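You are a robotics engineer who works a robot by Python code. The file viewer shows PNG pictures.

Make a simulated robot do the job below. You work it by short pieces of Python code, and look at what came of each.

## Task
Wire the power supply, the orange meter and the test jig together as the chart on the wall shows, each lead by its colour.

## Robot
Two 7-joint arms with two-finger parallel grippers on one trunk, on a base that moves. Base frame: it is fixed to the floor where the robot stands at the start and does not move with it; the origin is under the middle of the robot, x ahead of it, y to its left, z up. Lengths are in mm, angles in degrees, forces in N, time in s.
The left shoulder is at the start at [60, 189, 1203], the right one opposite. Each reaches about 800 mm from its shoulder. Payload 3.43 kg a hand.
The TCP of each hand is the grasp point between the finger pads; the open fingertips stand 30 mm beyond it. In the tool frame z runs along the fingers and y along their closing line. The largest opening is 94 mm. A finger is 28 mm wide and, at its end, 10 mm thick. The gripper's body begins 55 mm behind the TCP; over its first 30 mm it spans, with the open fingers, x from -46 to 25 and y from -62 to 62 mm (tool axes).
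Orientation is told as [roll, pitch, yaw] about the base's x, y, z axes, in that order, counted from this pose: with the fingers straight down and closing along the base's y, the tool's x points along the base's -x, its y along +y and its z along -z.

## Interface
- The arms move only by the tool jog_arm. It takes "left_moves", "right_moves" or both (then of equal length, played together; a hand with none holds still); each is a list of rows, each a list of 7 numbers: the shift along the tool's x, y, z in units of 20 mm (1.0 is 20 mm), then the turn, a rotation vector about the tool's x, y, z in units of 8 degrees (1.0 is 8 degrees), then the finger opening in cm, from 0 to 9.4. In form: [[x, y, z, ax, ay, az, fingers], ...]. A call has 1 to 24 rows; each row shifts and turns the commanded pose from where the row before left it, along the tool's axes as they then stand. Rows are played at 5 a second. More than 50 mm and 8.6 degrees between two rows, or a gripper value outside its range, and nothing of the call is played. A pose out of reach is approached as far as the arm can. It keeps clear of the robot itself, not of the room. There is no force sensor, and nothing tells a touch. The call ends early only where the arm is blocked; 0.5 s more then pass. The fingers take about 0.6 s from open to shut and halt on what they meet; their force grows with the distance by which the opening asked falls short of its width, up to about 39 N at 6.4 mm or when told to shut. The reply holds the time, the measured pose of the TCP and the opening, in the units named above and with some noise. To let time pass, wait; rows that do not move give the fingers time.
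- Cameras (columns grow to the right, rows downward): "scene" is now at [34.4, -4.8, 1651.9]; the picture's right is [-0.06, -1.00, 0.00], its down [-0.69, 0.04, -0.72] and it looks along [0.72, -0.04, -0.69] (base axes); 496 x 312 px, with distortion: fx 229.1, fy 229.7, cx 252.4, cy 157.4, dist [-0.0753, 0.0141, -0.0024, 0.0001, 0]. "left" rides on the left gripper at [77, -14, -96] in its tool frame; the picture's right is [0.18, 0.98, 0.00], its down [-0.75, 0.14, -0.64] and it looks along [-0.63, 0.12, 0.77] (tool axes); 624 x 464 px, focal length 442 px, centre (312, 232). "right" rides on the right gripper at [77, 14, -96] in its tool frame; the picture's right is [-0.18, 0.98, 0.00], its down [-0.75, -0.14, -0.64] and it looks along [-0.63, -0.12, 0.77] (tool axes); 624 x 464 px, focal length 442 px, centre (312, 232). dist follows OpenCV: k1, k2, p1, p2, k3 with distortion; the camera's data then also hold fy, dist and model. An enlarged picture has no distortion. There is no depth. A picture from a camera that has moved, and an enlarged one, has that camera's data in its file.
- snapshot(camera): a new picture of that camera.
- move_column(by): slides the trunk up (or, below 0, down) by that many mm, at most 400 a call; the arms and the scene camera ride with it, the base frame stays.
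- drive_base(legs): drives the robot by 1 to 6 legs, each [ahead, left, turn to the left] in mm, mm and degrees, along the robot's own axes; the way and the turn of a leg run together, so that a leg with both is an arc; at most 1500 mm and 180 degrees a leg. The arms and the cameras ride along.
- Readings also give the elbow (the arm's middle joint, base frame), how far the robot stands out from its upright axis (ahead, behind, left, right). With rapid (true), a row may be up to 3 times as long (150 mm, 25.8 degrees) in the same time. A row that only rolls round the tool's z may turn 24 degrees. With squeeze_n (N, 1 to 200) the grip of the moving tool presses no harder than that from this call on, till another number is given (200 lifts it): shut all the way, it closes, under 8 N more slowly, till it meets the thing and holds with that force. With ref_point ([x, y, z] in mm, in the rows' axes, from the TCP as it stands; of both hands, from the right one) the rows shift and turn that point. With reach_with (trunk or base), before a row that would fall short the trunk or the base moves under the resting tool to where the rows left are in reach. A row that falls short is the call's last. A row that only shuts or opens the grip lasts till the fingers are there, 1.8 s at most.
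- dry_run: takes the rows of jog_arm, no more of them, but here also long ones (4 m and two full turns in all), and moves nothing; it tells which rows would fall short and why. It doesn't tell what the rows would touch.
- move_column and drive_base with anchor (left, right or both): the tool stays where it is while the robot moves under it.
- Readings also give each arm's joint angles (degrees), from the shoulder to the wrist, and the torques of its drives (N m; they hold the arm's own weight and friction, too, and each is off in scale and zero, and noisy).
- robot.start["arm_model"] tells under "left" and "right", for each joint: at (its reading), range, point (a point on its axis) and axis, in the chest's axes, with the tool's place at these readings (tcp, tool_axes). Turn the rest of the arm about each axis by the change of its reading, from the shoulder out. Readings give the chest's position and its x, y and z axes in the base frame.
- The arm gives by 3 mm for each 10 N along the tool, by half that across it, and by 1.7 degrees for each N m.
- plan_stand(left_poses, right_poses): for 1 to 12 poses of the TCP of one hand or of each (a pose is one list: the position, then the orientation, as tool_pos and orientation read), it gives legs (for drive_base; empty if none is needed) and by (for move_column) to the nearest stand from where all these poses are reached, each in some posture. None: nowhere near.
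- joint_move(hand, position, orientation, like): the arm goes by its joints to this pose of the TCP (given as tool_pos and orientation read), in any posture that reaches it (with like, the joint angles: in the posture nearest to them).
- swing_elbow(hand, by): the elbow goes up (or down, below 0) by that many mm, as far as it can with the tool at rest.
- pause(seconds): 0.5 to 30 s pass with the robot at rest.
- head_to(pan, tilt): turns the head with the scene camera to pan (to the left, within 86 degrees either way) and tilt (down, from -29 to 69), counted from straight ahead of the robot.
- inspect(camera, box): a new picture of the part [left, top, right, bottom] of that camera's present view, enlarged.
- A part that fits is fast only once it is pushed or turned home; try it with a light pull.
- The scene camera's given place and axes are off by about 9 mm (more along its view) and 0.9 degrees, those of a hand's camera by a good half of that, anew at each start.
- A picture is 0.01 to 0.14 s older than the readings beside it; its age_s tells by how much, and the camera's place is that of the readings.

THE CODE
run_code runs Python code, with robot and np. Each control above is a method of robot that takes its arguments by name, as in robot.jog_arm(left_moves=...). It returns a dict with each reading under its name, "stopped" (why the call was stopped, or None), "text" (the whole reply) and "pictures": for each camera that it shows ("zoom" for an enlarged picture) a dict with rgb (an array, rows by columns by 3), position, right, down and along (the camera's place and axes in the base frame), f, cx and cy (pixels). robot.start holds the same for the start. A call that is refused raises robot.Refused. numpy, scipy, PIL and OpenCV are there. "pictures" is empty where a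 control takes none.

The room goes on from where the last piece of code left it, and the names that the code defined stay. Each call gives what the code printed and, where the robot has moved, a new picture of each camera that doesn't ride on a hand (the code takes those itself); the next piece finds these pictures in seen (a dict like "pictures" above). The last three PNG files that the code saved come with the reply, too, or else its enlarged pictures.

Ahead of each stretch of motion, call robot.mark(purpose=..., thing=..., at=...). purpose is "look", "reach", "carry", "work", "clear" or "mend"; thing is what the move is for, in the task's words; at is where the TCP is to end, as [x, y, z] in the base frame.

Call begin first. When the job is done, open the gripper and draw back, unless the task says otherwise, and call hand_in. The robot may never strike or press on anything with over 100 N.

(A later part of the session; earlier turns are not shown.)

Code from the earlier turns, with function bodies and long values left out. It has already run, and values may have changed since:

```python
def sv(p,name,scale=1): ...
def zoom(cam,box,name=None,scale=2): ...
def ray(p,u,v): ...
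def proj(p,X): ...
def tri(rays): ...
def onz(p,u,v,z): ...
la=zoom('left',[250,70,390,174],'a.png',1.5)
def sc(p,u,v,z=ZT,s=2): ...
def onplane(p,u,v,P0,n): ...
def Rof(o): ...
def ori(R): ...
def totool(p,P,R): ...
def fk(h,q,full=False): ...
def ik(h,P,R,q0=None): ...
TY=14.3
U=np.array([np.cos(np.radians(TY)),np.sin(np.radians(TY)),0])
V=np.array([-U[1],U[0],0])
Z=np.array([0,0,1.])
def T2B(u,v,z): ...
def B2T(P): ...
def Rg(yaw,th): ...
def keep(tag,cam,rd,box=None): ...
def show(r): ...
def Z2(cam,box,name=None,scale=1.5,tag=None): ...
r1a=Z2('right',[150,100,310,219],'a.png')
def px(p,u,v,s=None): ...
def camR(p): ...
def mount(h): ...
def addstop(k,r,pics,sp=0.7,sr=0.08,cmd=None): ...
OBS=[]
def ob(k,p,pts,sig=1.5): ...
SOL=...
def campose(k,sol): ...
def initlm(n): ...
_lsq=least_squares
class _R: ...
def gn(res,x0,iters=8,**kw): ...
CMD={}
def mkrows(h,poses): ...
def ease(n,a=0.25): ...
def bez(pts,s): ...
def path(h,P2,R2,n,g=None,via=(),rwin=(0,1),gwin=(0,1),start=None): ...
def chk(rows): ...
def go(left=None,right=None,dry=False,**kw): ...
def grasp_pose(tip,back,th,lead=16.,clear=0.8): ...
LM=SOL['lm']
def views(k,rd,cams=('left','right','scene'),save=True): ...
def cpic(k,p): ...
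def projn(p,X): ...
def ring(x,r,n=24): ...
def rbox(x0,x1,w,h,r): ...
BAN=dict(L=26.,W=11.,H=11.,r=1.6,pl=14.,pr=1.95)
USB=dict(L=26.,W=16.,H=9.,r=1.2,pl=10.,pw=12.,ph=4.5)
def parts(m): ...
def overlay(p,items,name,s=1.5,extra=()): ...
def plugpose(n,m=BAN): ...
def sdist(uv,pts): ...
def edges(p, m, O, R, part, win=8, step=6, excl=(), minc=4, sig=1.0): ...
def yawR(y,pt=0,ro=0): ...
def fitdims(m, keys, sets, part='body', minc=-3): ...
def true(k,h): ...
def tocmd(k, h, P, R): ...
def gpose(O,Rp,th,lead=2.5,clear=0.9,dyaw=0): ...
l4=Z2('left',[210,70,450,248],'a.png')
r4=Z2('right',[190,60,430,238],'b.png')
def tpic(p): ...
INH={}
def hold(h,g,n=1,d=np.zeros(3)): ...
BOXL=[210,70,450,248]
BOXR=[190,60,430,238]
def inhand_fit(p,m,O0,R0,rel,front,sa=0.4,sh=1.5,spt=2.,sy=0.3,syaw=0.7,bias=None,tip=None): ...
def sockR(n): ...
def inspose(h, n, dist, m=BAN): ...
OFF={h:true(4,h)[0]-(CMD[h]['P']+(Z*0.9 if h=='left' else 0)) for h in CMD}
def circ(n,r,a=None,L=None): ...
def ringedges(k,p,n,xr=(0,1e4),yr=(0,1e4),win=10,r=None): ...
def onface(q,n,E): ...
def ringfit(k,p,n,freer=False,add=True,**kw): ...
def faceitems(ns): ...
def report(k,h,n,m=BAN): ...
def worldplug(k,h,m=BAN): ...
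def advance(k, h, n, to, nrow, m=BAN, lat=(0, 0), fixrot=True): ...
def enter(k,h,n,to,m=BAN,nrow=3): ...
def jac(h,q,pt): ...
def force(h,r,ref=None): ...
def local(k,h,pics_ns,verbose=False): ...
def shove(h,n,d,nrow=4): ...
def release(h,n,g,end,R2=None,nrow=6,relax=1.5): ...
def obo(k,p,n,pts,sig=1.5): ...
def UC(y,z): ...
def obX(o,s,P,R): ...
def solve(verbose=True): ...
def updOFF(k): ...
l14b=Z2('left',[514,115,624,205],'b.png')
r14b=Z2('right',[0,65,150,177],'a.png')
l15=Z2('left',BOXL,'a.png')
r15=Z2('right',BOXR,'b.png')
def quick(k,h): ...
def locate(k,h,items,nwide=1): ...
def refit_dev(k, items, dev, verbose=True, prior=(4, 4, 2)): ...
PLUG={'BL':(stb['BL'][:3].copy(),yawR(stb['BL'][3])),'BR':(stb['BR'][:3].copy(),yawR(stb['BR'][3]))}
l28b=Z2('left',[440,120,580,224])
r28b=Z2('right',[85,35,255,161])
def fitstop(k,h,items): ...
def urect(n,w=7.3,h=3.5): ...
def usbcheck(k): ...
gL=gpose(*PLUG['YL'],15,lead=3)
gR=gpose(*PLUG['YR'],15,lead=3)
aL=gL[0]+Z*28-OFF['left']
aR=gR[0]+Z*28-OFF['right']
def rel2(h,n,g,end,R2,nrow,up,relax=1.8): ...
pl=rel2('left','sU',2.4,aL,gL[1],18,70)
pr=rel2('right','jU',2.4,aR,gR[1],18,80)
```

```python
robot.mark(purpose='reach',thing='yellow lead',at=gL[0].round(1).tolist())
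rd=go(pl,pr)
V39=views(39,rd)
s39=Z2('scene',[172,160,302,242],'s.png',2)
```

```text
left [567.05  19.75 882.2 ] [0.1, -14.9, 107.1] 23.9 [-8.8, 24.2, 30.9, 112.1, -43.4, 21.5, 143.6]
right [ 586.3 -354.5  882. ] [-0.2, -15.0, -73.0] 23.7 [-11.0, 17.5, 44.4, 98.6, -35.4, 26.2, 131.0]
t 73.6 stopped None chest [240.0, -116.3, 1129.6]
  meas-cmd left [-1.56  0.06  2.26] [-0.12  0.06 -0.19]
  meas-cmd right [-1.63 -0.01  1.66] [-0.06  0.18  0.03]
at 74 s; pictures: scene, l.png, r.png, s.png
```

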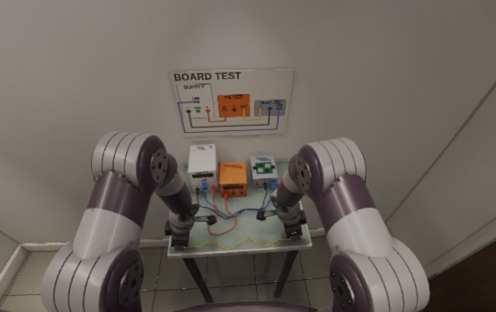

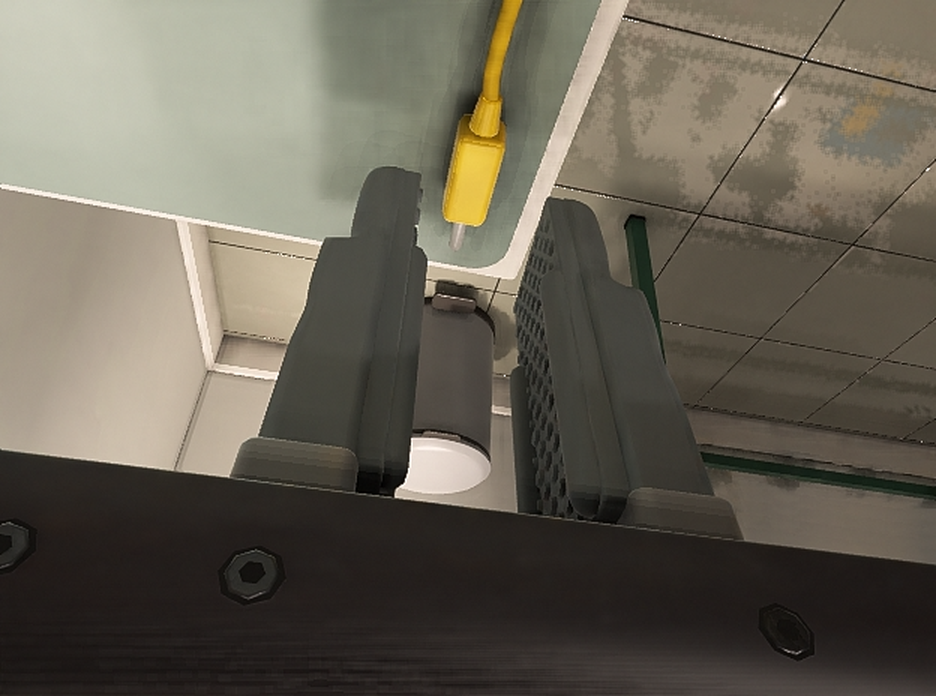

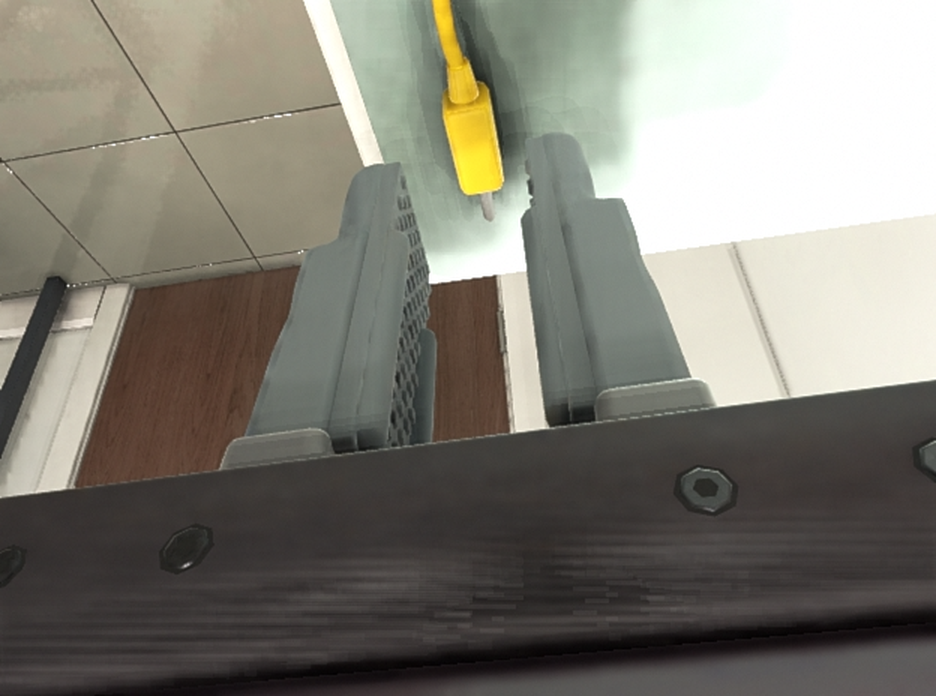

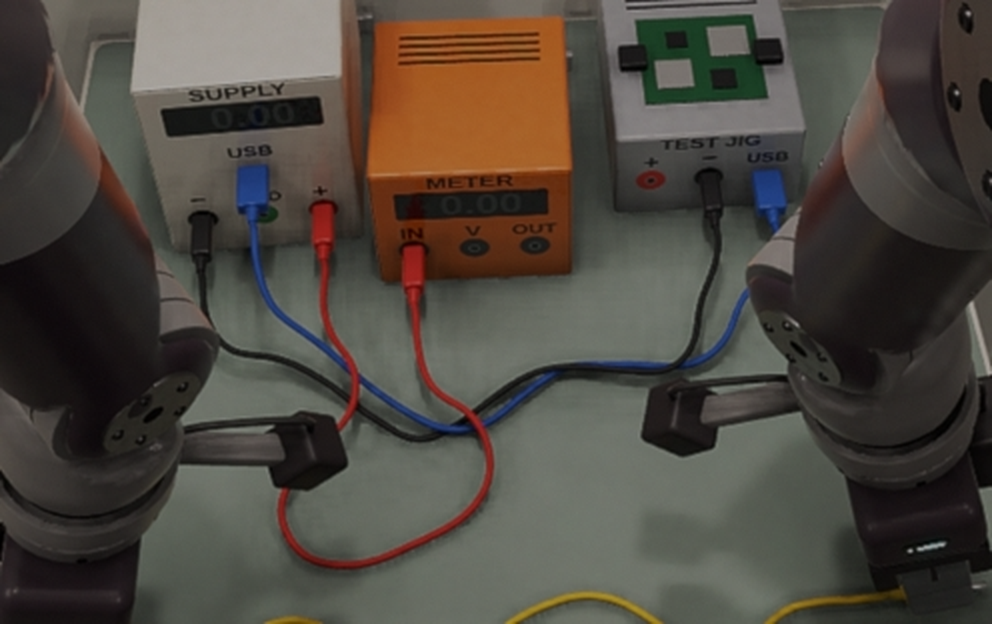

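```python
l39=Z2('left',[235,55,395,174]);r39=Z2('right',[235,35,395,154])
fitstop(39,'left',[(l39,'YL',0.25)]);fitstop(39,'right',[(r39,'YR',0.25)])
gL=gpose(*PLUG['YL'],15,lead=3.0,clear=1.0);gR=gpose(*PLUG['YR'],15,lead=3.0,clear=1.2)
for h in CMD:
    o=true(39,h)[0]-CMD[h]['P'];print(h,B2T(o),B2T(OFF[h]));OFF[h]=0.5*OFF[h]+0.5*o
cl=(gL[0]-OFF['left'],gL[1]);cr=(gR[0]-OFF['right'],gR[1])
if all(np.linalg.norm((c[0]-CMD[h]['P'])[:2])<3 for h,c in(('left',cl),('right',cr))):
    robot.mark(purpose='reach',thing='yellow lead',at=gL[0].round(1).tolist())
    rd=go(path('left',*cl,6,via=[cl[0]+Z*16],rwin=(0,0.5)),path('right',*cr,6,via=[cr[0]+Z*16],rwin=(0,0.5)))
    V40=views(40,rd,save=False)
    l40=Z2('left',BOXL);r40=Z2('right',BOXR)
    fitstop(40,'left',[(l40,'YL',0.2)]);fitstop(40,'right',[(r40,'YR',0.2)])
    for h,n,p,nm in(('left','YL',l40,'a.png'),('right','YR',r40,'b.png')):
        P,R=true(40,h);O,Rp=PLUG[n];INH[h]=(R.T@(O-P),R.T@Rp)
        print(h,B2T(P),'corner z',(P+R@[14,0,30])[2]-SOL['zt'][0],'front corner',Rp.T@(P+R@[-14,0,30]-O),'in hand',INH[h][0],INH[h][1][:,0])
        overlay(tpic(p),[(BAN,*INH[h])],nm)
```

```text
left pose [ 0.14 -0.27 -0.65 -0.01 -0.    0.  ] plugs [-0.01  0.04 -0.02] [98] cost 2.1703329833031475
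right pose [-1.03 -0.63  0.18 -0.01  0.01 -0.01] plugs [0.15 0.05 0.05] [95] cost 4.980589384697532
left [-1.9  -0.03  1.63] [-1.6 -0.4  1.9]
right [-2.73 -0.7   1.61] [-2.1 -0.3  1.5]
left [567.94  17.98 853.9 ] [0.1, -14.9, 107.1] 23.9 [-8.9, 27.7, 34.4, 108.2, -49.6, 19.3, 150.3]
right [ 587.64 -354.12  855.5 ] [-0.2, -15.0, -72.9] 23.7 [-11.0, 20.9, 47.7, 94.7, -39.1, 24.0, 134.9]
t 75.4 stopped None chest [240.0, -116.3, 1129.6]
  meas-cmd left [-0.81 -1.57  1.72] [-0.12  0.06 -0.17]
  meas-cmd right [-0.73  0.13  2.92] [-0.06  0.18  0.07]
left pose [-0.76  0.33 -0.47 -0.    0.01  0.  ] plugs [ 0.05 -0.04  0.02] [72] cost 7.207824311005574
right pose [-0.77 -0.66 -0.41 -0.    0.01  0.  ] plugs [ 0.07  0.04 -0.09] [63] cost 7.652128287127161
left [567.25  18.75 853.89] corner z 0.9568810864315083 front corner [-3.57 -0.22  2.66] in hand [-16.76   0.23  33.5 ] [-0.97  0.    0.26]
right [ 586.53 -354.45  854.8 ] corner z 1.8560518997563804 front corner [-3.23  0.43  3.55] in hand [-16.2   -0.42  34.26] [-0.97 -0.    0.26]
at 75 s; pictures: scene, a.png, b.png
```

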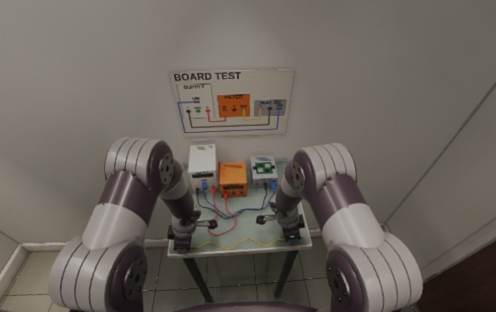

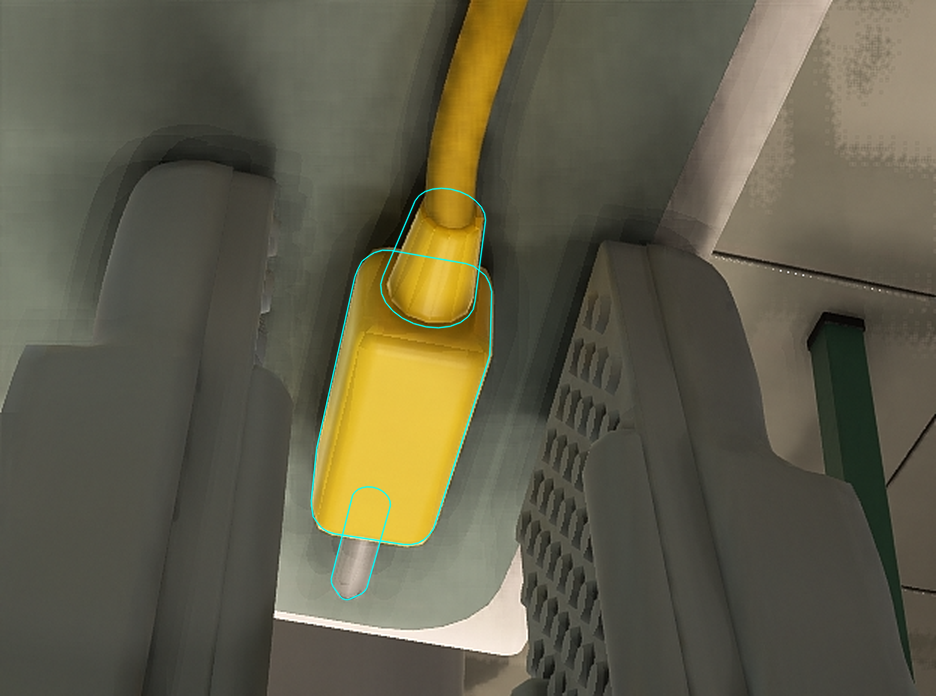

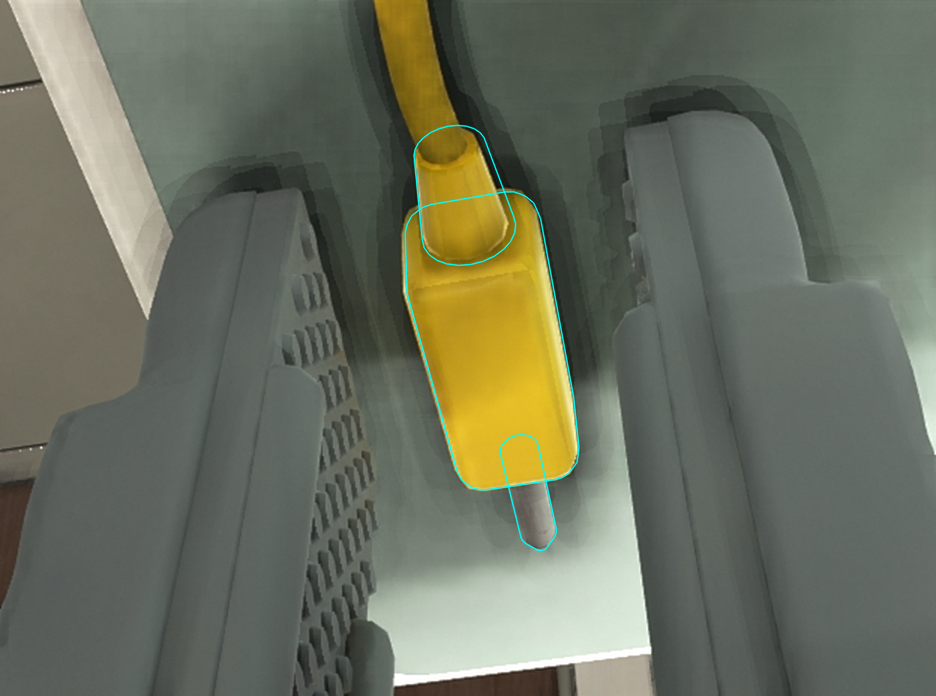

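```python
def sizefit(p,m,O,R,minc=-3):
    q=tpic(p);x=np.zeros(4);X=parts(m)['body']
    for win in(6,3,3):
        E=edges(q,m,O+x[:3],R@yawR(x[3]),'body',win=win,step=3,excl=['rel'],minc=minc)
        r=_lsq(lambda x:np.r_[sdist(projn(q,O+x[:3]+X@(R@yawR(x[3])).T),E),x/[5,5,5,2]],x,loss='soft_l1',f_scale=0.5);x=r.x
    d=O+x[:3]-q['position'];print(p['cam'],'range',np.linalg.norm(O-q['position']).round(2),'->',np.linalg.norm(d).round(2),len(E),np.median(np.abs(r.fun)).round(2));return O+x[:3],R@yawR(x[3])
for k,h,n,p in((15,'left','RL',l15),(15,'right','RR',r15)):
    P,R=true(k,h);O,Rp=plugpose(n);sizefit(p,BAN,R.T@(O-P),R.T@Rp)
yl=sizefit(l40,BAN,*INH['left']);yr=sizefit(r40,BAN,*INH['right'])
bL=inhand_fit(l40,BAN,*INH['left'],(450,217),(405,543));bR=inhand_fit(r40,BAN,*INH['right'],(447,150),(500,488));print(bL,bR)
robot.mark(purpose='reach',thing='yellow lead',at=gL[0].round(1).tolist())
rd=go(hold('left',1.4)+hold('left',0,2),hold('right',1.4)+hold('right',0,2))
V41=views(41,rd,save=False)
l41=Z2('left',BOXL,'a.png');r41=Z2('right',BOXR,'b.png')
```

```text
left range 154.6 -> 154.07 143 0.25
right range 154.15 -> 154.05 146 0.46
left range 153.7 -> 151.31 151 0.8
right range 156.6 -> 152.95 135 0.44
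[-0.45 -3.36 -1.43] [ 2.8  -0.35  0.15]
left [567.96  18.07 854.1 ] [0.1, -15.0, 107.1] 9.7 [-8.9, 27.9, 34.2, 108.3, -49.5, 19.4, 150.1]
right [ 587.5  -353.88  855.5 ] [-0.1, -15.0, -73.0] 9.7 [-11.0, 20.9, 47.8, 94.6, -39.2, 23.9, 135.2]
t 76.7 stopped None chest [239.8, -116.4, 1129.6]
  meas-cmd left [-0.78 -1.47  1.92] [-0.03  0.09 -0.17]
  meas-cmd right [-0.87  0.38  2.92] [-0.03  0.09 -0.  ]
at 77 s; pictures: scene, a.png, b.png
```

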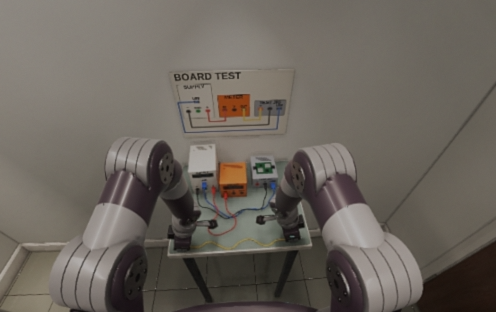

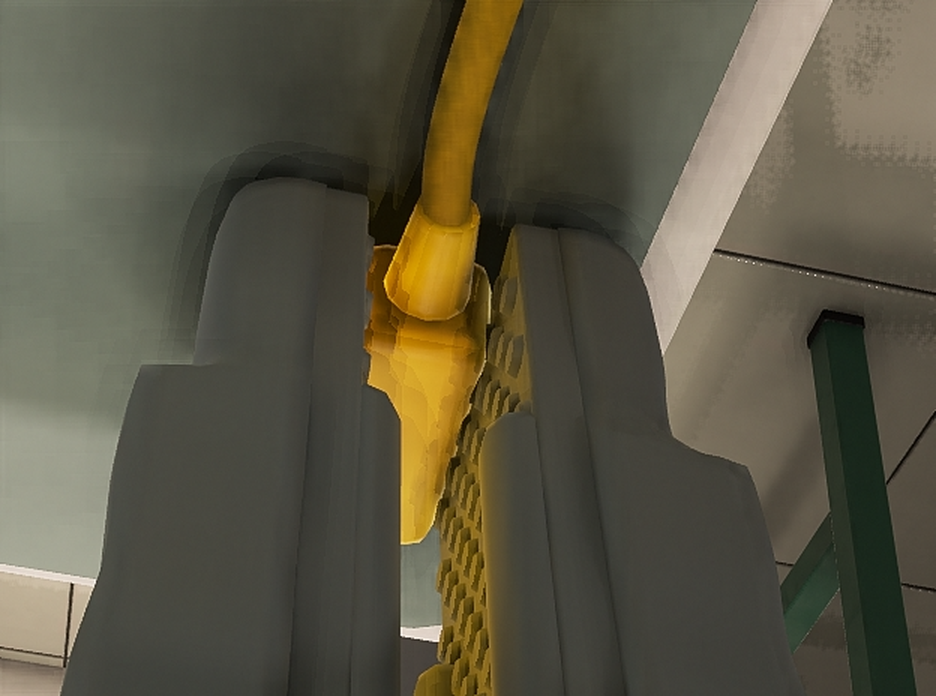

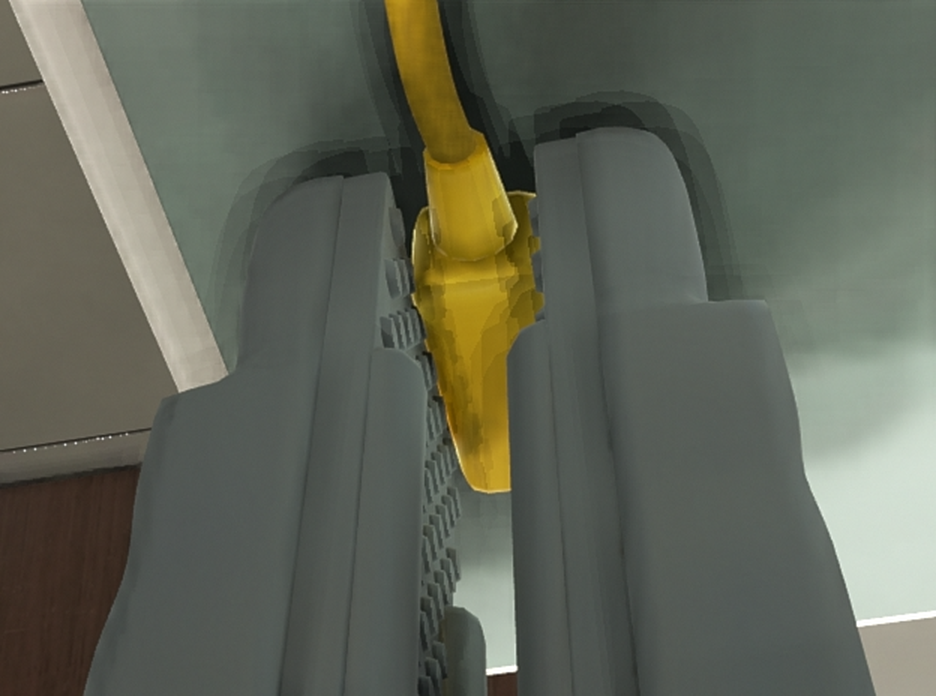

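```python
for k,h,n,p in((14,'left','YL',l14b),(28,'left','YL',l28b),(0,'left','YL',la),(14,'right','YR',r14b),(28,'right','YR',r28b),(1,'right','YR',r1a),(39,'left','YL',l39),(39,'right','YR',r39)):
    P,R=true(k,h);O,Rp=PLUG[n];sizefit(p,BAN,R.T@(O-P),R.T@Rp)
print('gradient edges instead of colour edges')
for k,h,n,p in((15,'left','RL',l15),(15,'right','RR',r15),(4,'right','KR',r4),(4,'left','KL',l4)):
    P,R=true(k,h);O,Rp=plugpose(n);sizefit(p,BAN,R.T@(O-P),R.T@Rp,4)
sizefit(l40,BAN,*INH['left'],4);sizefit(r40,BAN,*INH['right'],4)
```

```text
left range 214.95 -> 210.81 273 0.03
left range 198.16 -> 195.01 221 0.24
left range 308.58 -> 306.95 146 0.23
right range 201.62 -> 197.07 256 0.49
right range 179.39 -> 176.67 218 0.22
right range 307.35 -> 305.21 131 0.22
left range 172.02 -> 171.8 206 0.27
right range 175.33 -> 175.29 188 0.21
gradient edges instead of colour edges
left range 154.6 -> 153.3 149 0.25
right range 154.15 -> 152.84 160 0.25
right range 155.14 -> 156.15 147 0.3
left range 155.74 -> 158.02 131 0.28
left range 153.7 -> 152.42 157 0.24
right range 156.6 -> 155.26 157 0.02
at 77 s; pictures: none, as the robot has not moved
```

```python
q=tpic(r40);d=INH['right'][0]-q['position'];INH['right']=(INH['right'][0]-0.8*d/np.linalg.norm(d),INH['right'][1])
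bR=inhand_fit(r40,BAN,*INH['right'],(447,150),(500,488))
INH['left']=inhand_fit(l41,BAN,*INH['left'],(446,213),(411,544),bias=bL,spt=0.3,sa=0.3,sh=0.5)
INH['right']=inhand_fit(r41,BAN,*INH['right'],(455,151),(500,491),bias=bR,spt=0.3,sa=0.3,sh=0.5)
print(INH['left'][0],INH['right'][0])
OFF['left']=T2B(-1.3,-0.4,1.8);OFF['right']=T2B(-2.0,0.0,1.6)
iR=inspose('right','jP',12);iL=inspose('left','mO',12)
aR=iR[0]-OFF['right'];wL=T2B(665,-70,900)
print(B2T(iL[0]),ori(iL[1]),B2T(iR[0]),ori(iR[1]))
pl=path('left',wL,iL[1],17,via=[CMD['left']['P']+Z*60-V*10,wL-U*30+V*25+Z*5],rwin=(0.06,0.95));pr=path('right',aR,iR[1],17,via=[CMD['right']['P']+Z*65+V*10,aR-U*50+Z*30],rwin=(0.06,0.92))
for a,b in list(zip(pl,pr)): print(B2T(a[0]),round(ori(a[1])[2]-TY),B2T(b[0]),round(ori(b[1])[2]-TY),'cams',B2T(a[0]+a[1]@mount('left')[0]),B2T(b[0]+b[1]@mount('right')[0]))
r=go(pl,pr,dry=True)
```

```text
shift [-0.15 -0.06  0.1   0.44  0.24] res [ 0.16  0.88  1.   -0.49  0.2   0.81 -0.01  0.94]
  shift [ 0.06  0.48  0.24 -0.13  0.04] res [-0.21  0.19  0.34  0.21  0.48  0.13  0.66 -0.46]
[-16.65   0.17  33.36] [-15.89   0.11  33.38]
[ 722.9  -184.31  878.11] [  0.   -14.7   14.55] [ 764.88 -249.49  878.12] [  0.   -14.99  15.83]
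[568.76  19.26 853.82] 93 [ 588.4  -353.95  854.36] -87 cams [587.92 -79.18 926.91] [ 597.75 -254.11  927.45]
[569.01  18.26 858.55] 93 [ 588.88 -352.81  859.47] -87 cams [588.17 -80.18 931.64] [ 598.24 -252.96  932.56]
[570.06  16.17 865.77] 91 [ 590.91 -350.11  867.24] -85 cams [585.08 -82.97 938.87] [ 596.11 -249.96  940.33]
[572.75  12.44 874.58] 84 [ 596.11 -344.86  876.58] -78 cams [576.07 -87.76 947.71] [ 589.63 -244.79  949.67]
[577.67   6.83 883.31] 76 [ 605.6  -336.62  885.61] -70 cams [566.86 -92.81 956.48] [ 585.18 -238.44  958.7 ]
[584.23   0.16 890.21] 68 [ 618.17 -326.69  892.38] -62 cams [559.38 -96.9  963.42] [ 584.12 -232.36  965.47]
[592.07  -7.32 895.41] 59 [ 633.16 -315.64  896.98] -54 cams [553.71 -99.84 968.67] [ 586.16 -227.06  970.07]
[600.92 -15.4  899.11] 51 [ 649.97 -304.    899.58] -46 cams [ 549.82 -101.51  972.42] [ 590.95 -222.93  972.68]
[610.46 -23.87 901.51] 43 [ 668.01 -292.29  900.34] -38 cams [ 547.67 -101.81  974.87] [ 598.15 -220.35  973.44]
[620.42 -32.51 902.81] 35 [ 686.67 -281.02  899.44] -30 cams [ 547.21 -100.7   976.22] [ 607.37 -219.64  972.54]
[630.48 -41.1  903.21] 27 [ 705.35 -270.71  897.02] -22 cams [548.35 -98.17 976.68] [ 618.19 -221.13  970.13]
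[640.35 -49.43 902.92] 19 [ 723.46 -261.89  893.27] -14 cams [550.97 -94.22 976.43] [ 630.18 -225.09  966.38]
[649.67 -57.23 902.13] 10 [ 740.27 -255.11  888.39] -5 cams [554.89 -88.93 975.69] [ 642.76 -231.73  961.5 ]
[656.83 -63.2  901.25] 4 [ 752.92 -251.35  883.57] 1 cams [559.02 -83.55 974.85] [ 653.36 -239.46  956.68]
[661.54 -67.11 900.56] 0 [ 761.03 -249.87  879.76] 2 cams [562.68 -81.54 974.17] [ 661.41 -238.52  952.87]
[664.16 -69.3  900.14] 0 [ 765.48 -249.52  877.35] 2 cams [565.31 -83.73 973.75] [ 665.85 -238.17  950.46]
[665. -70. 900.] 0 [ 766.88 -249.49  876.52] 2 cams [566.15 -84.43 973.61] [ 667.26 -238.14  949.63]
[(np.float64(13.241176275542895), np.float64(8.173114492382936)), (np.float64(21.81677898315881), np.float64(8.103433458972807))]
every row is in reach
at 77 s; pictures: scene
```

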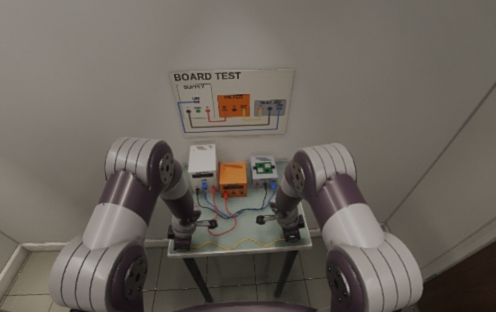

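```python
robot.mark(purpose='carry',thing='yellow lead',at=iR[0].round(1).tolist())
rd=go(pl,pr)
V42=views(42,rd)
s42=Z2('scene',[172,170,302,252],'s.png',2)
```

```text
left [664.28 -70.46 901.1 ] [0.1, -14.6, 14.3] 9.7 [-13.7, 44.2, -5.5, 122.4, -38.1, 5.9, 51.4]
right [ 765.04 -248.05  878.5 ] [-0.1, -14.8, 16.0] 9.7 [-14.3, 48.3, 14.8, 80.7, -9.0, 21.9, 20.4]
t 80.8 stopped None chest [240.7, -118.0, 1127.9]
  meas-cmd left [-0.72 -0.46  1.1 ] [ 0.07  0.12 -0.22]
  meas-cmd right [-1.85  1.44  1.98] [-0.14  0.16  0.15]
at 81 s; pictures: scene, l.png, r.png, s.png
```

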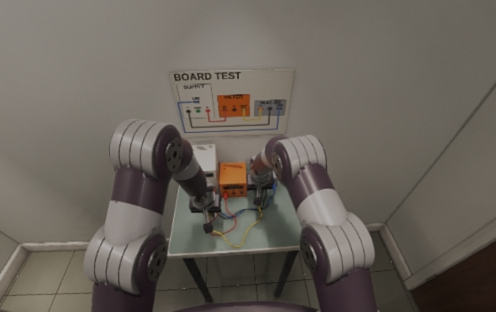

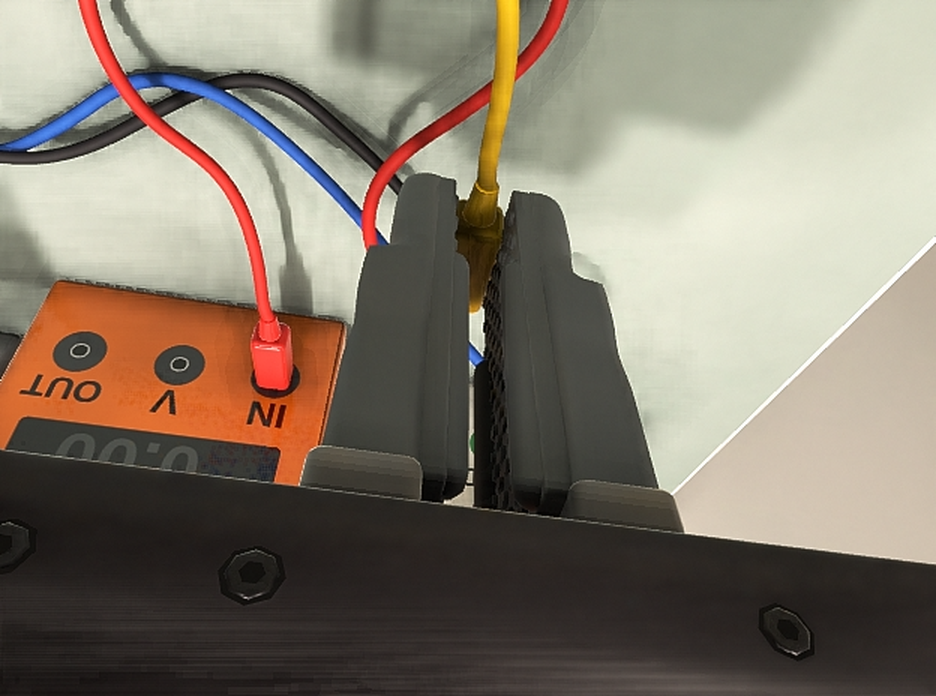

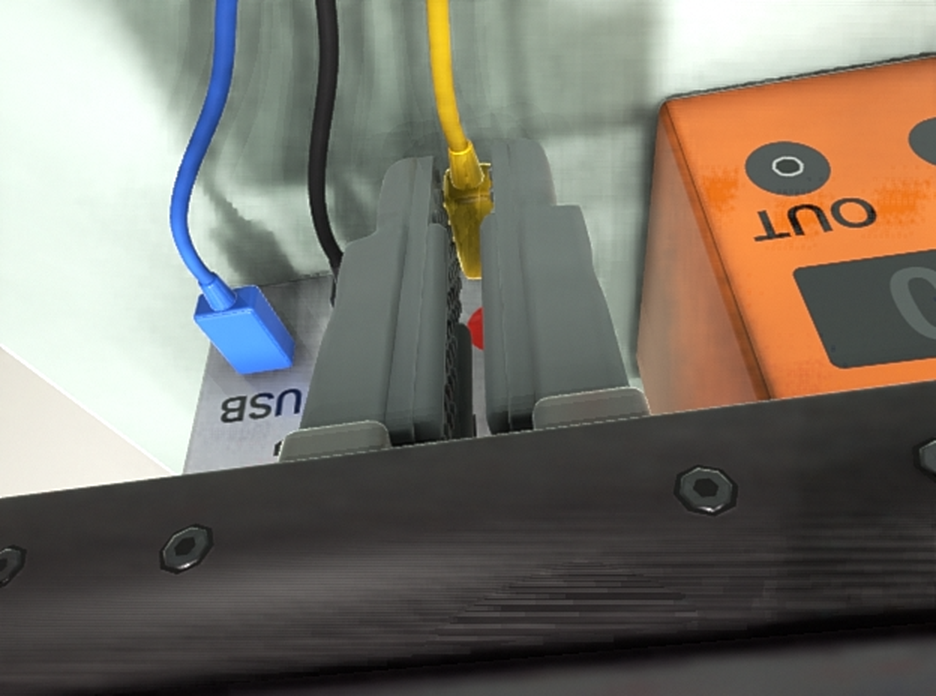

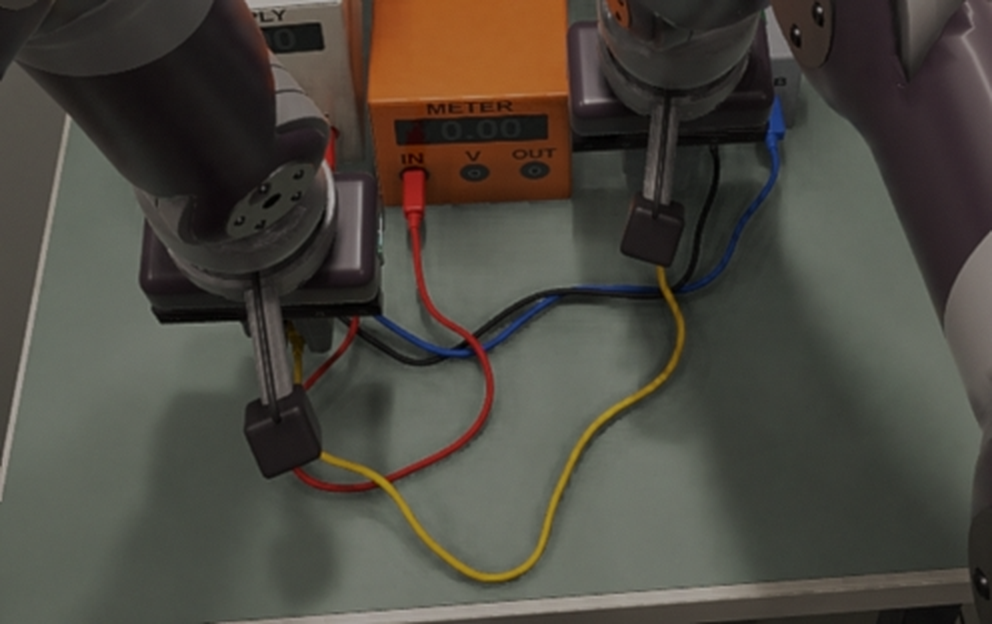

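```python
r42a=Z2('right',[474,60,624,171]);r42b=Z2('right',[280,175,360,255]);r42=Z2('right',BOXR,'c.png');r42c=Z2('right',[110,170,250,290]);l42a=Z2('left',[20,195,220,300])
locate(42,'right',[(r42a,'mO',{})],1)
locate(42,'right',[(r42a,'mO',{}),(r42a,'mV',dict(win=8)),(r42b,'jP',dict(xr=(330,425),win=12))],0)
locate(42,'left',[(l42a,'mO',{}),(l42a,'mV',{})],2)
report(42,'right','jP')
overlay(cpic(42,r42b),[worldplug(42,'right')],'a.png',extra=faceitems(['jP']));overlay(cpic(42,r42c),[(USB,LM['jU'],sockR('jU'))],'b.png')
```

```text
mO n 120 / 120 off [ 0. -0.] sd [0.05 0.05] px [316.7  325.56]
res [ 0.33 -0.03  0.24  0.03 -0.01 -0.04 -0.01  0.05]
mO n 120 / 120 off [-0.04  0.04] sd [0.05 0.05] px [316.78 325.52]
mV n 44 / 44 off [ 0.09 -0.06] sd [0.09 0.07] px [1011.42  220.51]
jP n 10 / 10 off [0.04 0.04] sd [0.18 0.3 ] px [564.7  371.65]
res [ 0.64  0.2  -0.11  0.07  0.   -0.38  0.44 -0.37 -0.45  0.49 -0.14 -0.1 ]
mO n 120 / 120 off [ 0.01 -0.03] sd [0.05 0.05] px [157.08 285.5 ]
mV n 120 / 120 off [-0.01  0.02] sd [0.05 0.05] px [467.29 327.91]
res [ 0.03  0.07  0.26 -0.09 -0.09  0.04 -0.15  0.17  0.16 -0.13]
right jP tip (along,left,up) [-11.01   1.18  -0.05] yaw,pitch,roll [-0.24 -0.17  0.17]
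at 81 s; pictures: c.png, a.png, b.png
```

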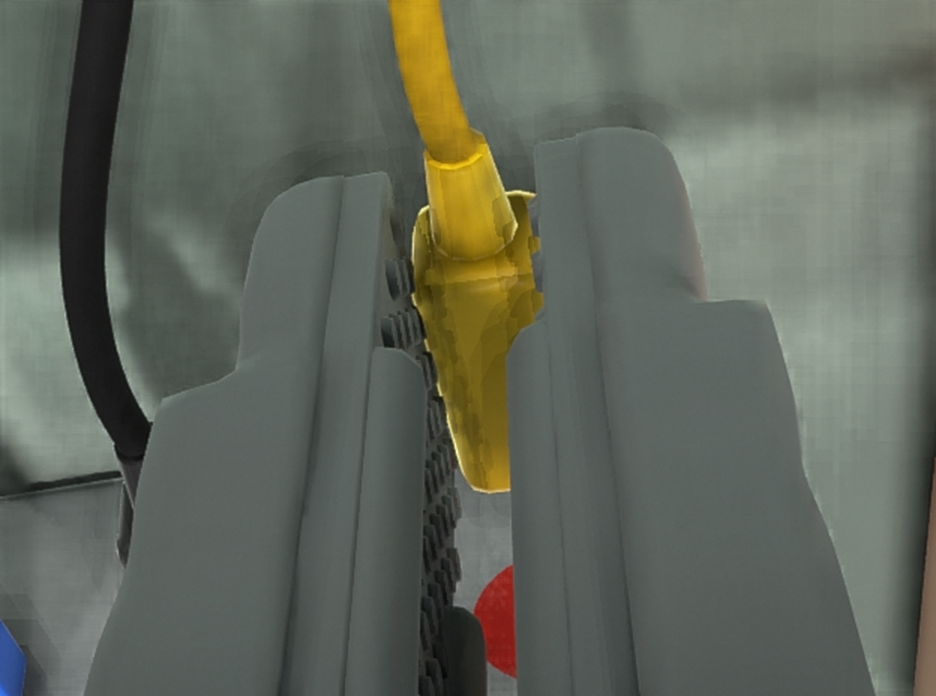

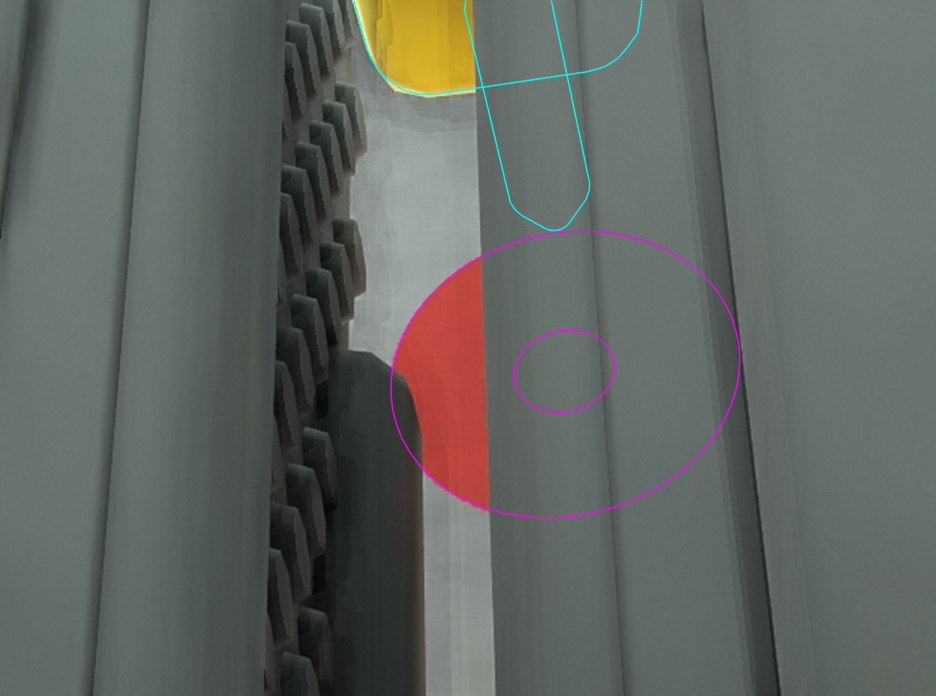

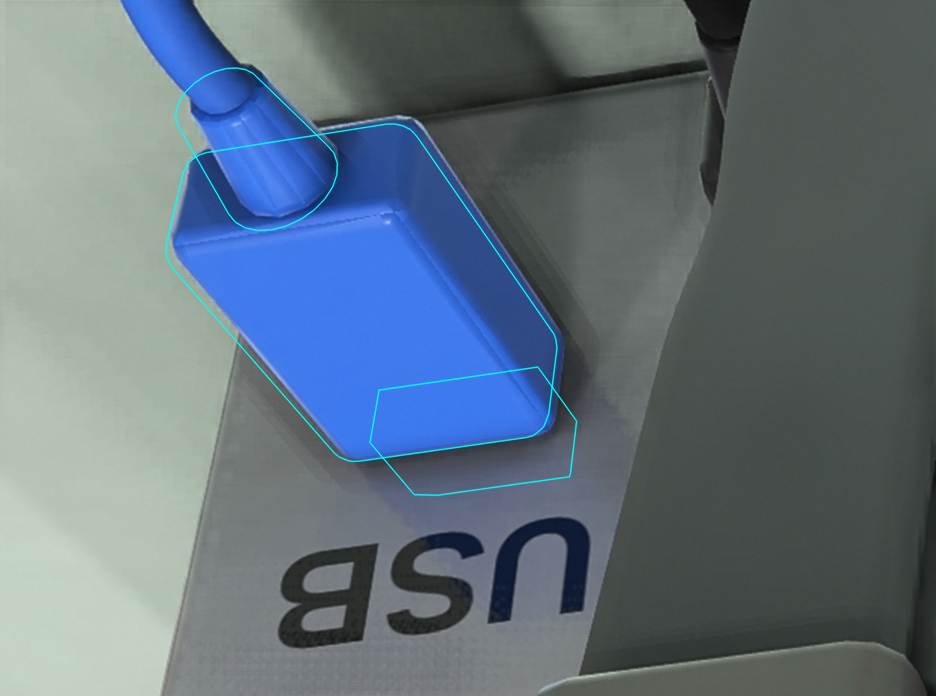

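```python
robot.mark(purpose='carry',thing='yellow lead',at=inspose('right','jP',1)[0].round(1).tolist())
rd=go(right=advance(42,'right','jP',-1.4,4,lat=(0.25,0)))
TQREF={h:np.array(rd[h+'_joint torques']) for h in CMD}
def jpcheck(k,box=[474,40,624,151],yr=(0,1000)):
    views(k,rd,save=False)
    a=Z2('right',box);b=Z2('right',[280,160,360,240])
    locate(k,'right',[(a,'mO',{})],1)
    if yr: locate(k,'right',[(a,'mO',{}),(b,'jP',dict(xr=(365,465),yr=yr,win=14))],0)
    report(k,'right','jP');force('right',rd)
    overlay(cpic(k,b),[worldplug(k,'right')],'a.png',extra=faceitems(['jP']));overlay(cpic(k,a),[],'b.png',extra=faceitems(['mO','mV']))
jpcheck(43,yr=(250,1000))
```

```text
right jP tip (along,left,up) [-11.01   1.18  -0.05] yaw,pitch,roll [-0.24 -0.17  0.17]
left [664.43 -70.29 901.  ] [0.1, -14.6, 14.3] 9.7 [-13.7, 44.2, -5.6, 122.4, -37.9, 5.9, 51.1]
right [ 774.46 -250.35  878.9 ] [-0.1, -14.8, 16.0] 9.7 [-13.9, 49.7, 13.9, 78.7, -8.1, 23.4, 19.2]
t 81.7 stopped None chest [240.9, -118.0, 1128.0]
  meas-cmd left [-0.57 -0.29  1.  ] [ 0.07  0.12 -0.22]
  meas-cmd right [-2.05 -0.18  2.33] [-0.14  0.16  0.15]
mO n 120 / 120 off [-0. -0.] sd [0.05 0.05] px [385.4  288.04]
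res [-0.02  0.24  0.17  0.04  0.01 -0.01  0.03  0.02]
mO n 120 / 120 off [ 0.01 -0.03] sd [0.05 0.05] px [385.42 288.04]
jP n 37 / 37 off [-0.    0.04] sd [0.1  0.07] px [568.28 368.21]
res [ 0.15  0.44 -0.16  0.14  0.14 -0.15  0.05  0.23  0.01 -0.26]
right jP tip (along,left,up) [-2.35 -0.28  0.72] yaw,pitch,roll [-0.2  -0.24  0.18]
right push (fwd,left,up) N [0. 0. 0.] res [0. 0. 0. 0. 0. 0. 0.]
at 82 s; pictures: scene, a.png, b.png
```

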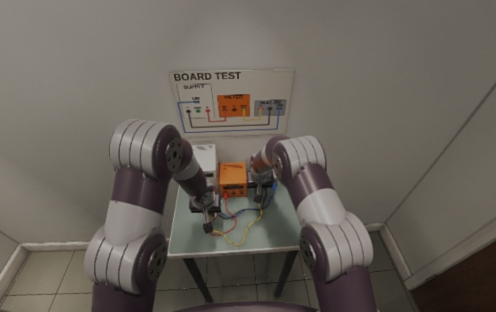

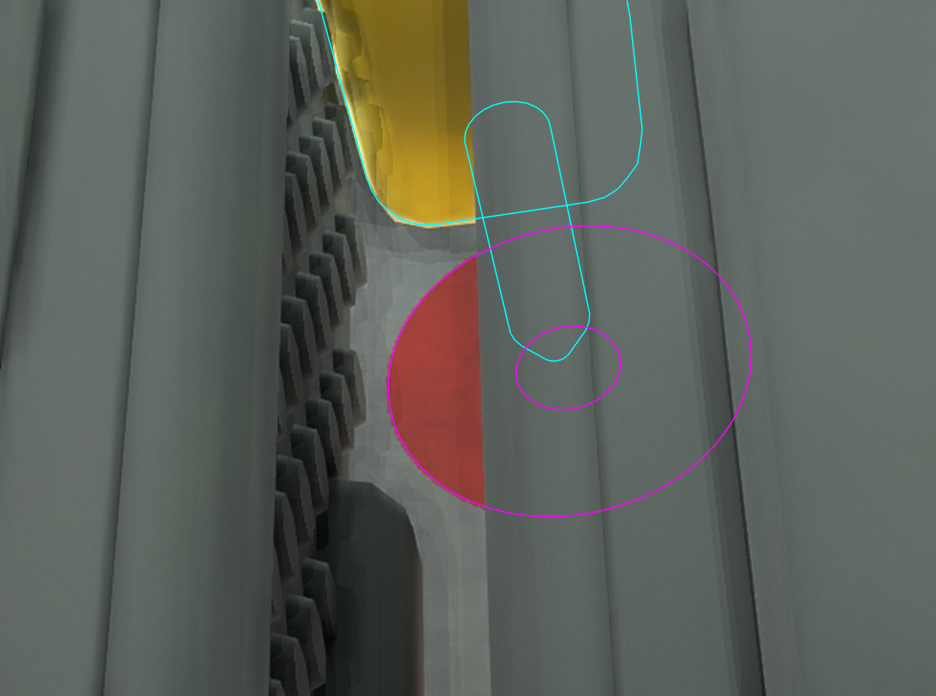

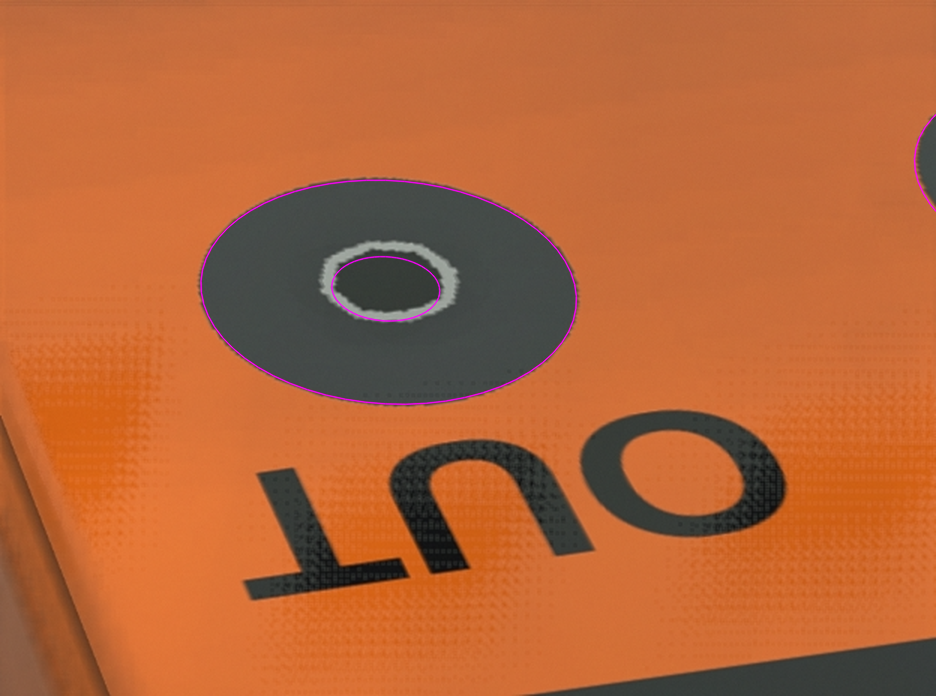

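```python
robot.mark(purpose='work',thing='yellow lead',at=inspose('right','jP',-14)[0].round(1).tolist())
p=enter(43,'right','jP',3.6);p=[(a+Z*0.35,b,c) for a,b,c in p]
rd=go(right=p)
jpcheck(44,box=[474,25,624,136],yr=(250,1000))
```

```text
right jP tip (along,left,up) [-2.35 -0.28  0.72] yaw,pitch,roll [-0.2  -0.24  0.18]
left [664.09 -70.41 901.1 ] [0.1, -14.6, 14.3] 9.7 [-13.7, 44.3, -5.6, 122.4, -37.8, 5.9, 51.1]
right [ 779.97 -248.97  878.9 ] [-0.2, -14.8, 15.9] 9.7 [-13.8, 50.9, 13.2, 77.0, -7.9, 24.5, 18.9]
t 83.0 stopped None chest [240.4, -118.2, 1128.0]
  meas-cmd left [-0.91 -0.41  1.1 ] [ 0.07  0.12 -0.22]
  meas-cmd right [-2.48  0.76  2.69] [-0.24  0.13  0.02]
mO n 120 / 120 off [ 0.01 -0.01] sd [0.05 0.05] px [413.34 286.84]
res [ 0.8  -0.37  0.22  0.01 -0.03 -0.08 -0.06  0.08]
mO n 120 / 120 off [ 0.01 -0.04] sd [0.05 0.05] px [413.32 286.85]
jP n 20 / 20 off [0.01 0.04] sd [0.11 0.1 ] px [547.75 297.89]
res [ 0.87 -0.28  0.04  0.11  0.09 -0.23  0.    0.28 -0.07 -0.27]
right jP tip (along,left,up) [ 3.09 -0.13  0.32] yaw,pitch,roll [-0.28 -0.23  0.13]
right push (fwd,left,up) N [ 1.55  1.3  -0.57] res [ 0.58  0.57 -0.46 -0.3   0.15  0.04 -0.05]
at 83 s; pictures: scene, a.png, b.png
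```

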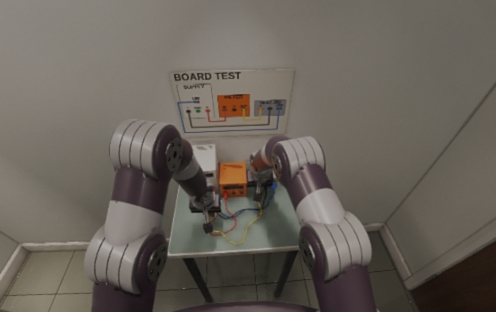

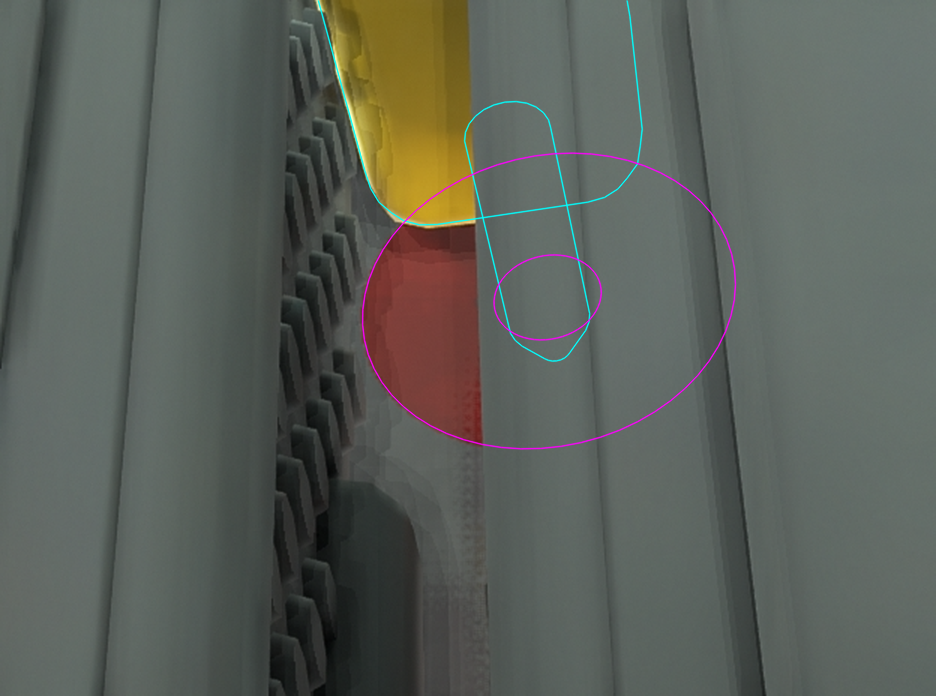

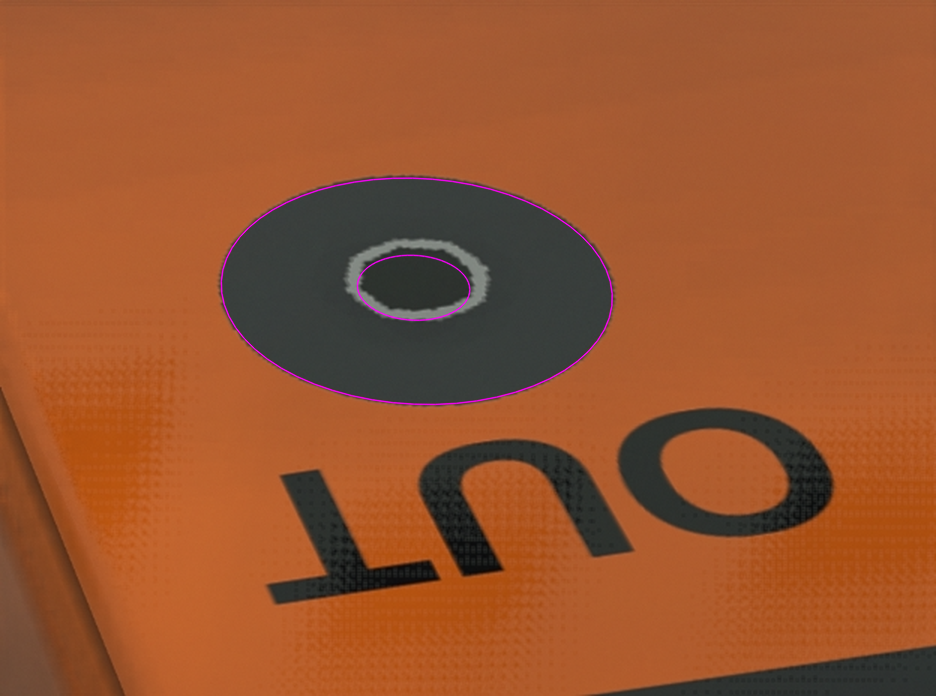

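```python
rd=go(right=shove('right','jP',[16.8,-0.1,0],6))
jpcheck(45,box=[474,0,624,111],yr=None);r45=Z2('right',[110,130,350,308],'c.png')
```

```text
left [660.06 -70.83 901.3 ] [0.1, -14.7, 14.3] 9.7 [-13.7, 44.5, -5.7, 122.3, -37.6, 5.9, 50.8]
right [ 791.13 -248.51  880.8 ] [-0.2, -14.0, 15.8] 9.7 [-13.4, 54.2, 11.3, 72.8, -6.2, 28.3, 16.8]
t 84.4 stopped None chest [237.8, -118.6, 1128.7]
  meas-cmd left [-4.94 -0.83  1.3 ] [ 0.09  0.02 -0.22]
  meas-cmd right [-8.12  0.87  4.59] [-0.46  0.9  -0.08]
mO n 120 / 120 off [0.01 0.01] sd [0.05 0.05] px [466.33 227.17]
res [ 0.2  -0.92 -0.48 -0.1  -0.04  0.03 -0.12 -0.04]
right jP tip (along,left,up) [13.09 -0.18  0.42] yaw,pitch,roll [-0.33 -0.98  0.07]
right push (fwd,left,up) N [14.69 -0.   -4.83] res [-0.39 -0.36 -0.04  0.61 -0.1  -0.05  0.  ]
at 84 s; pictures: scene, a.png, b.png, c.png
```

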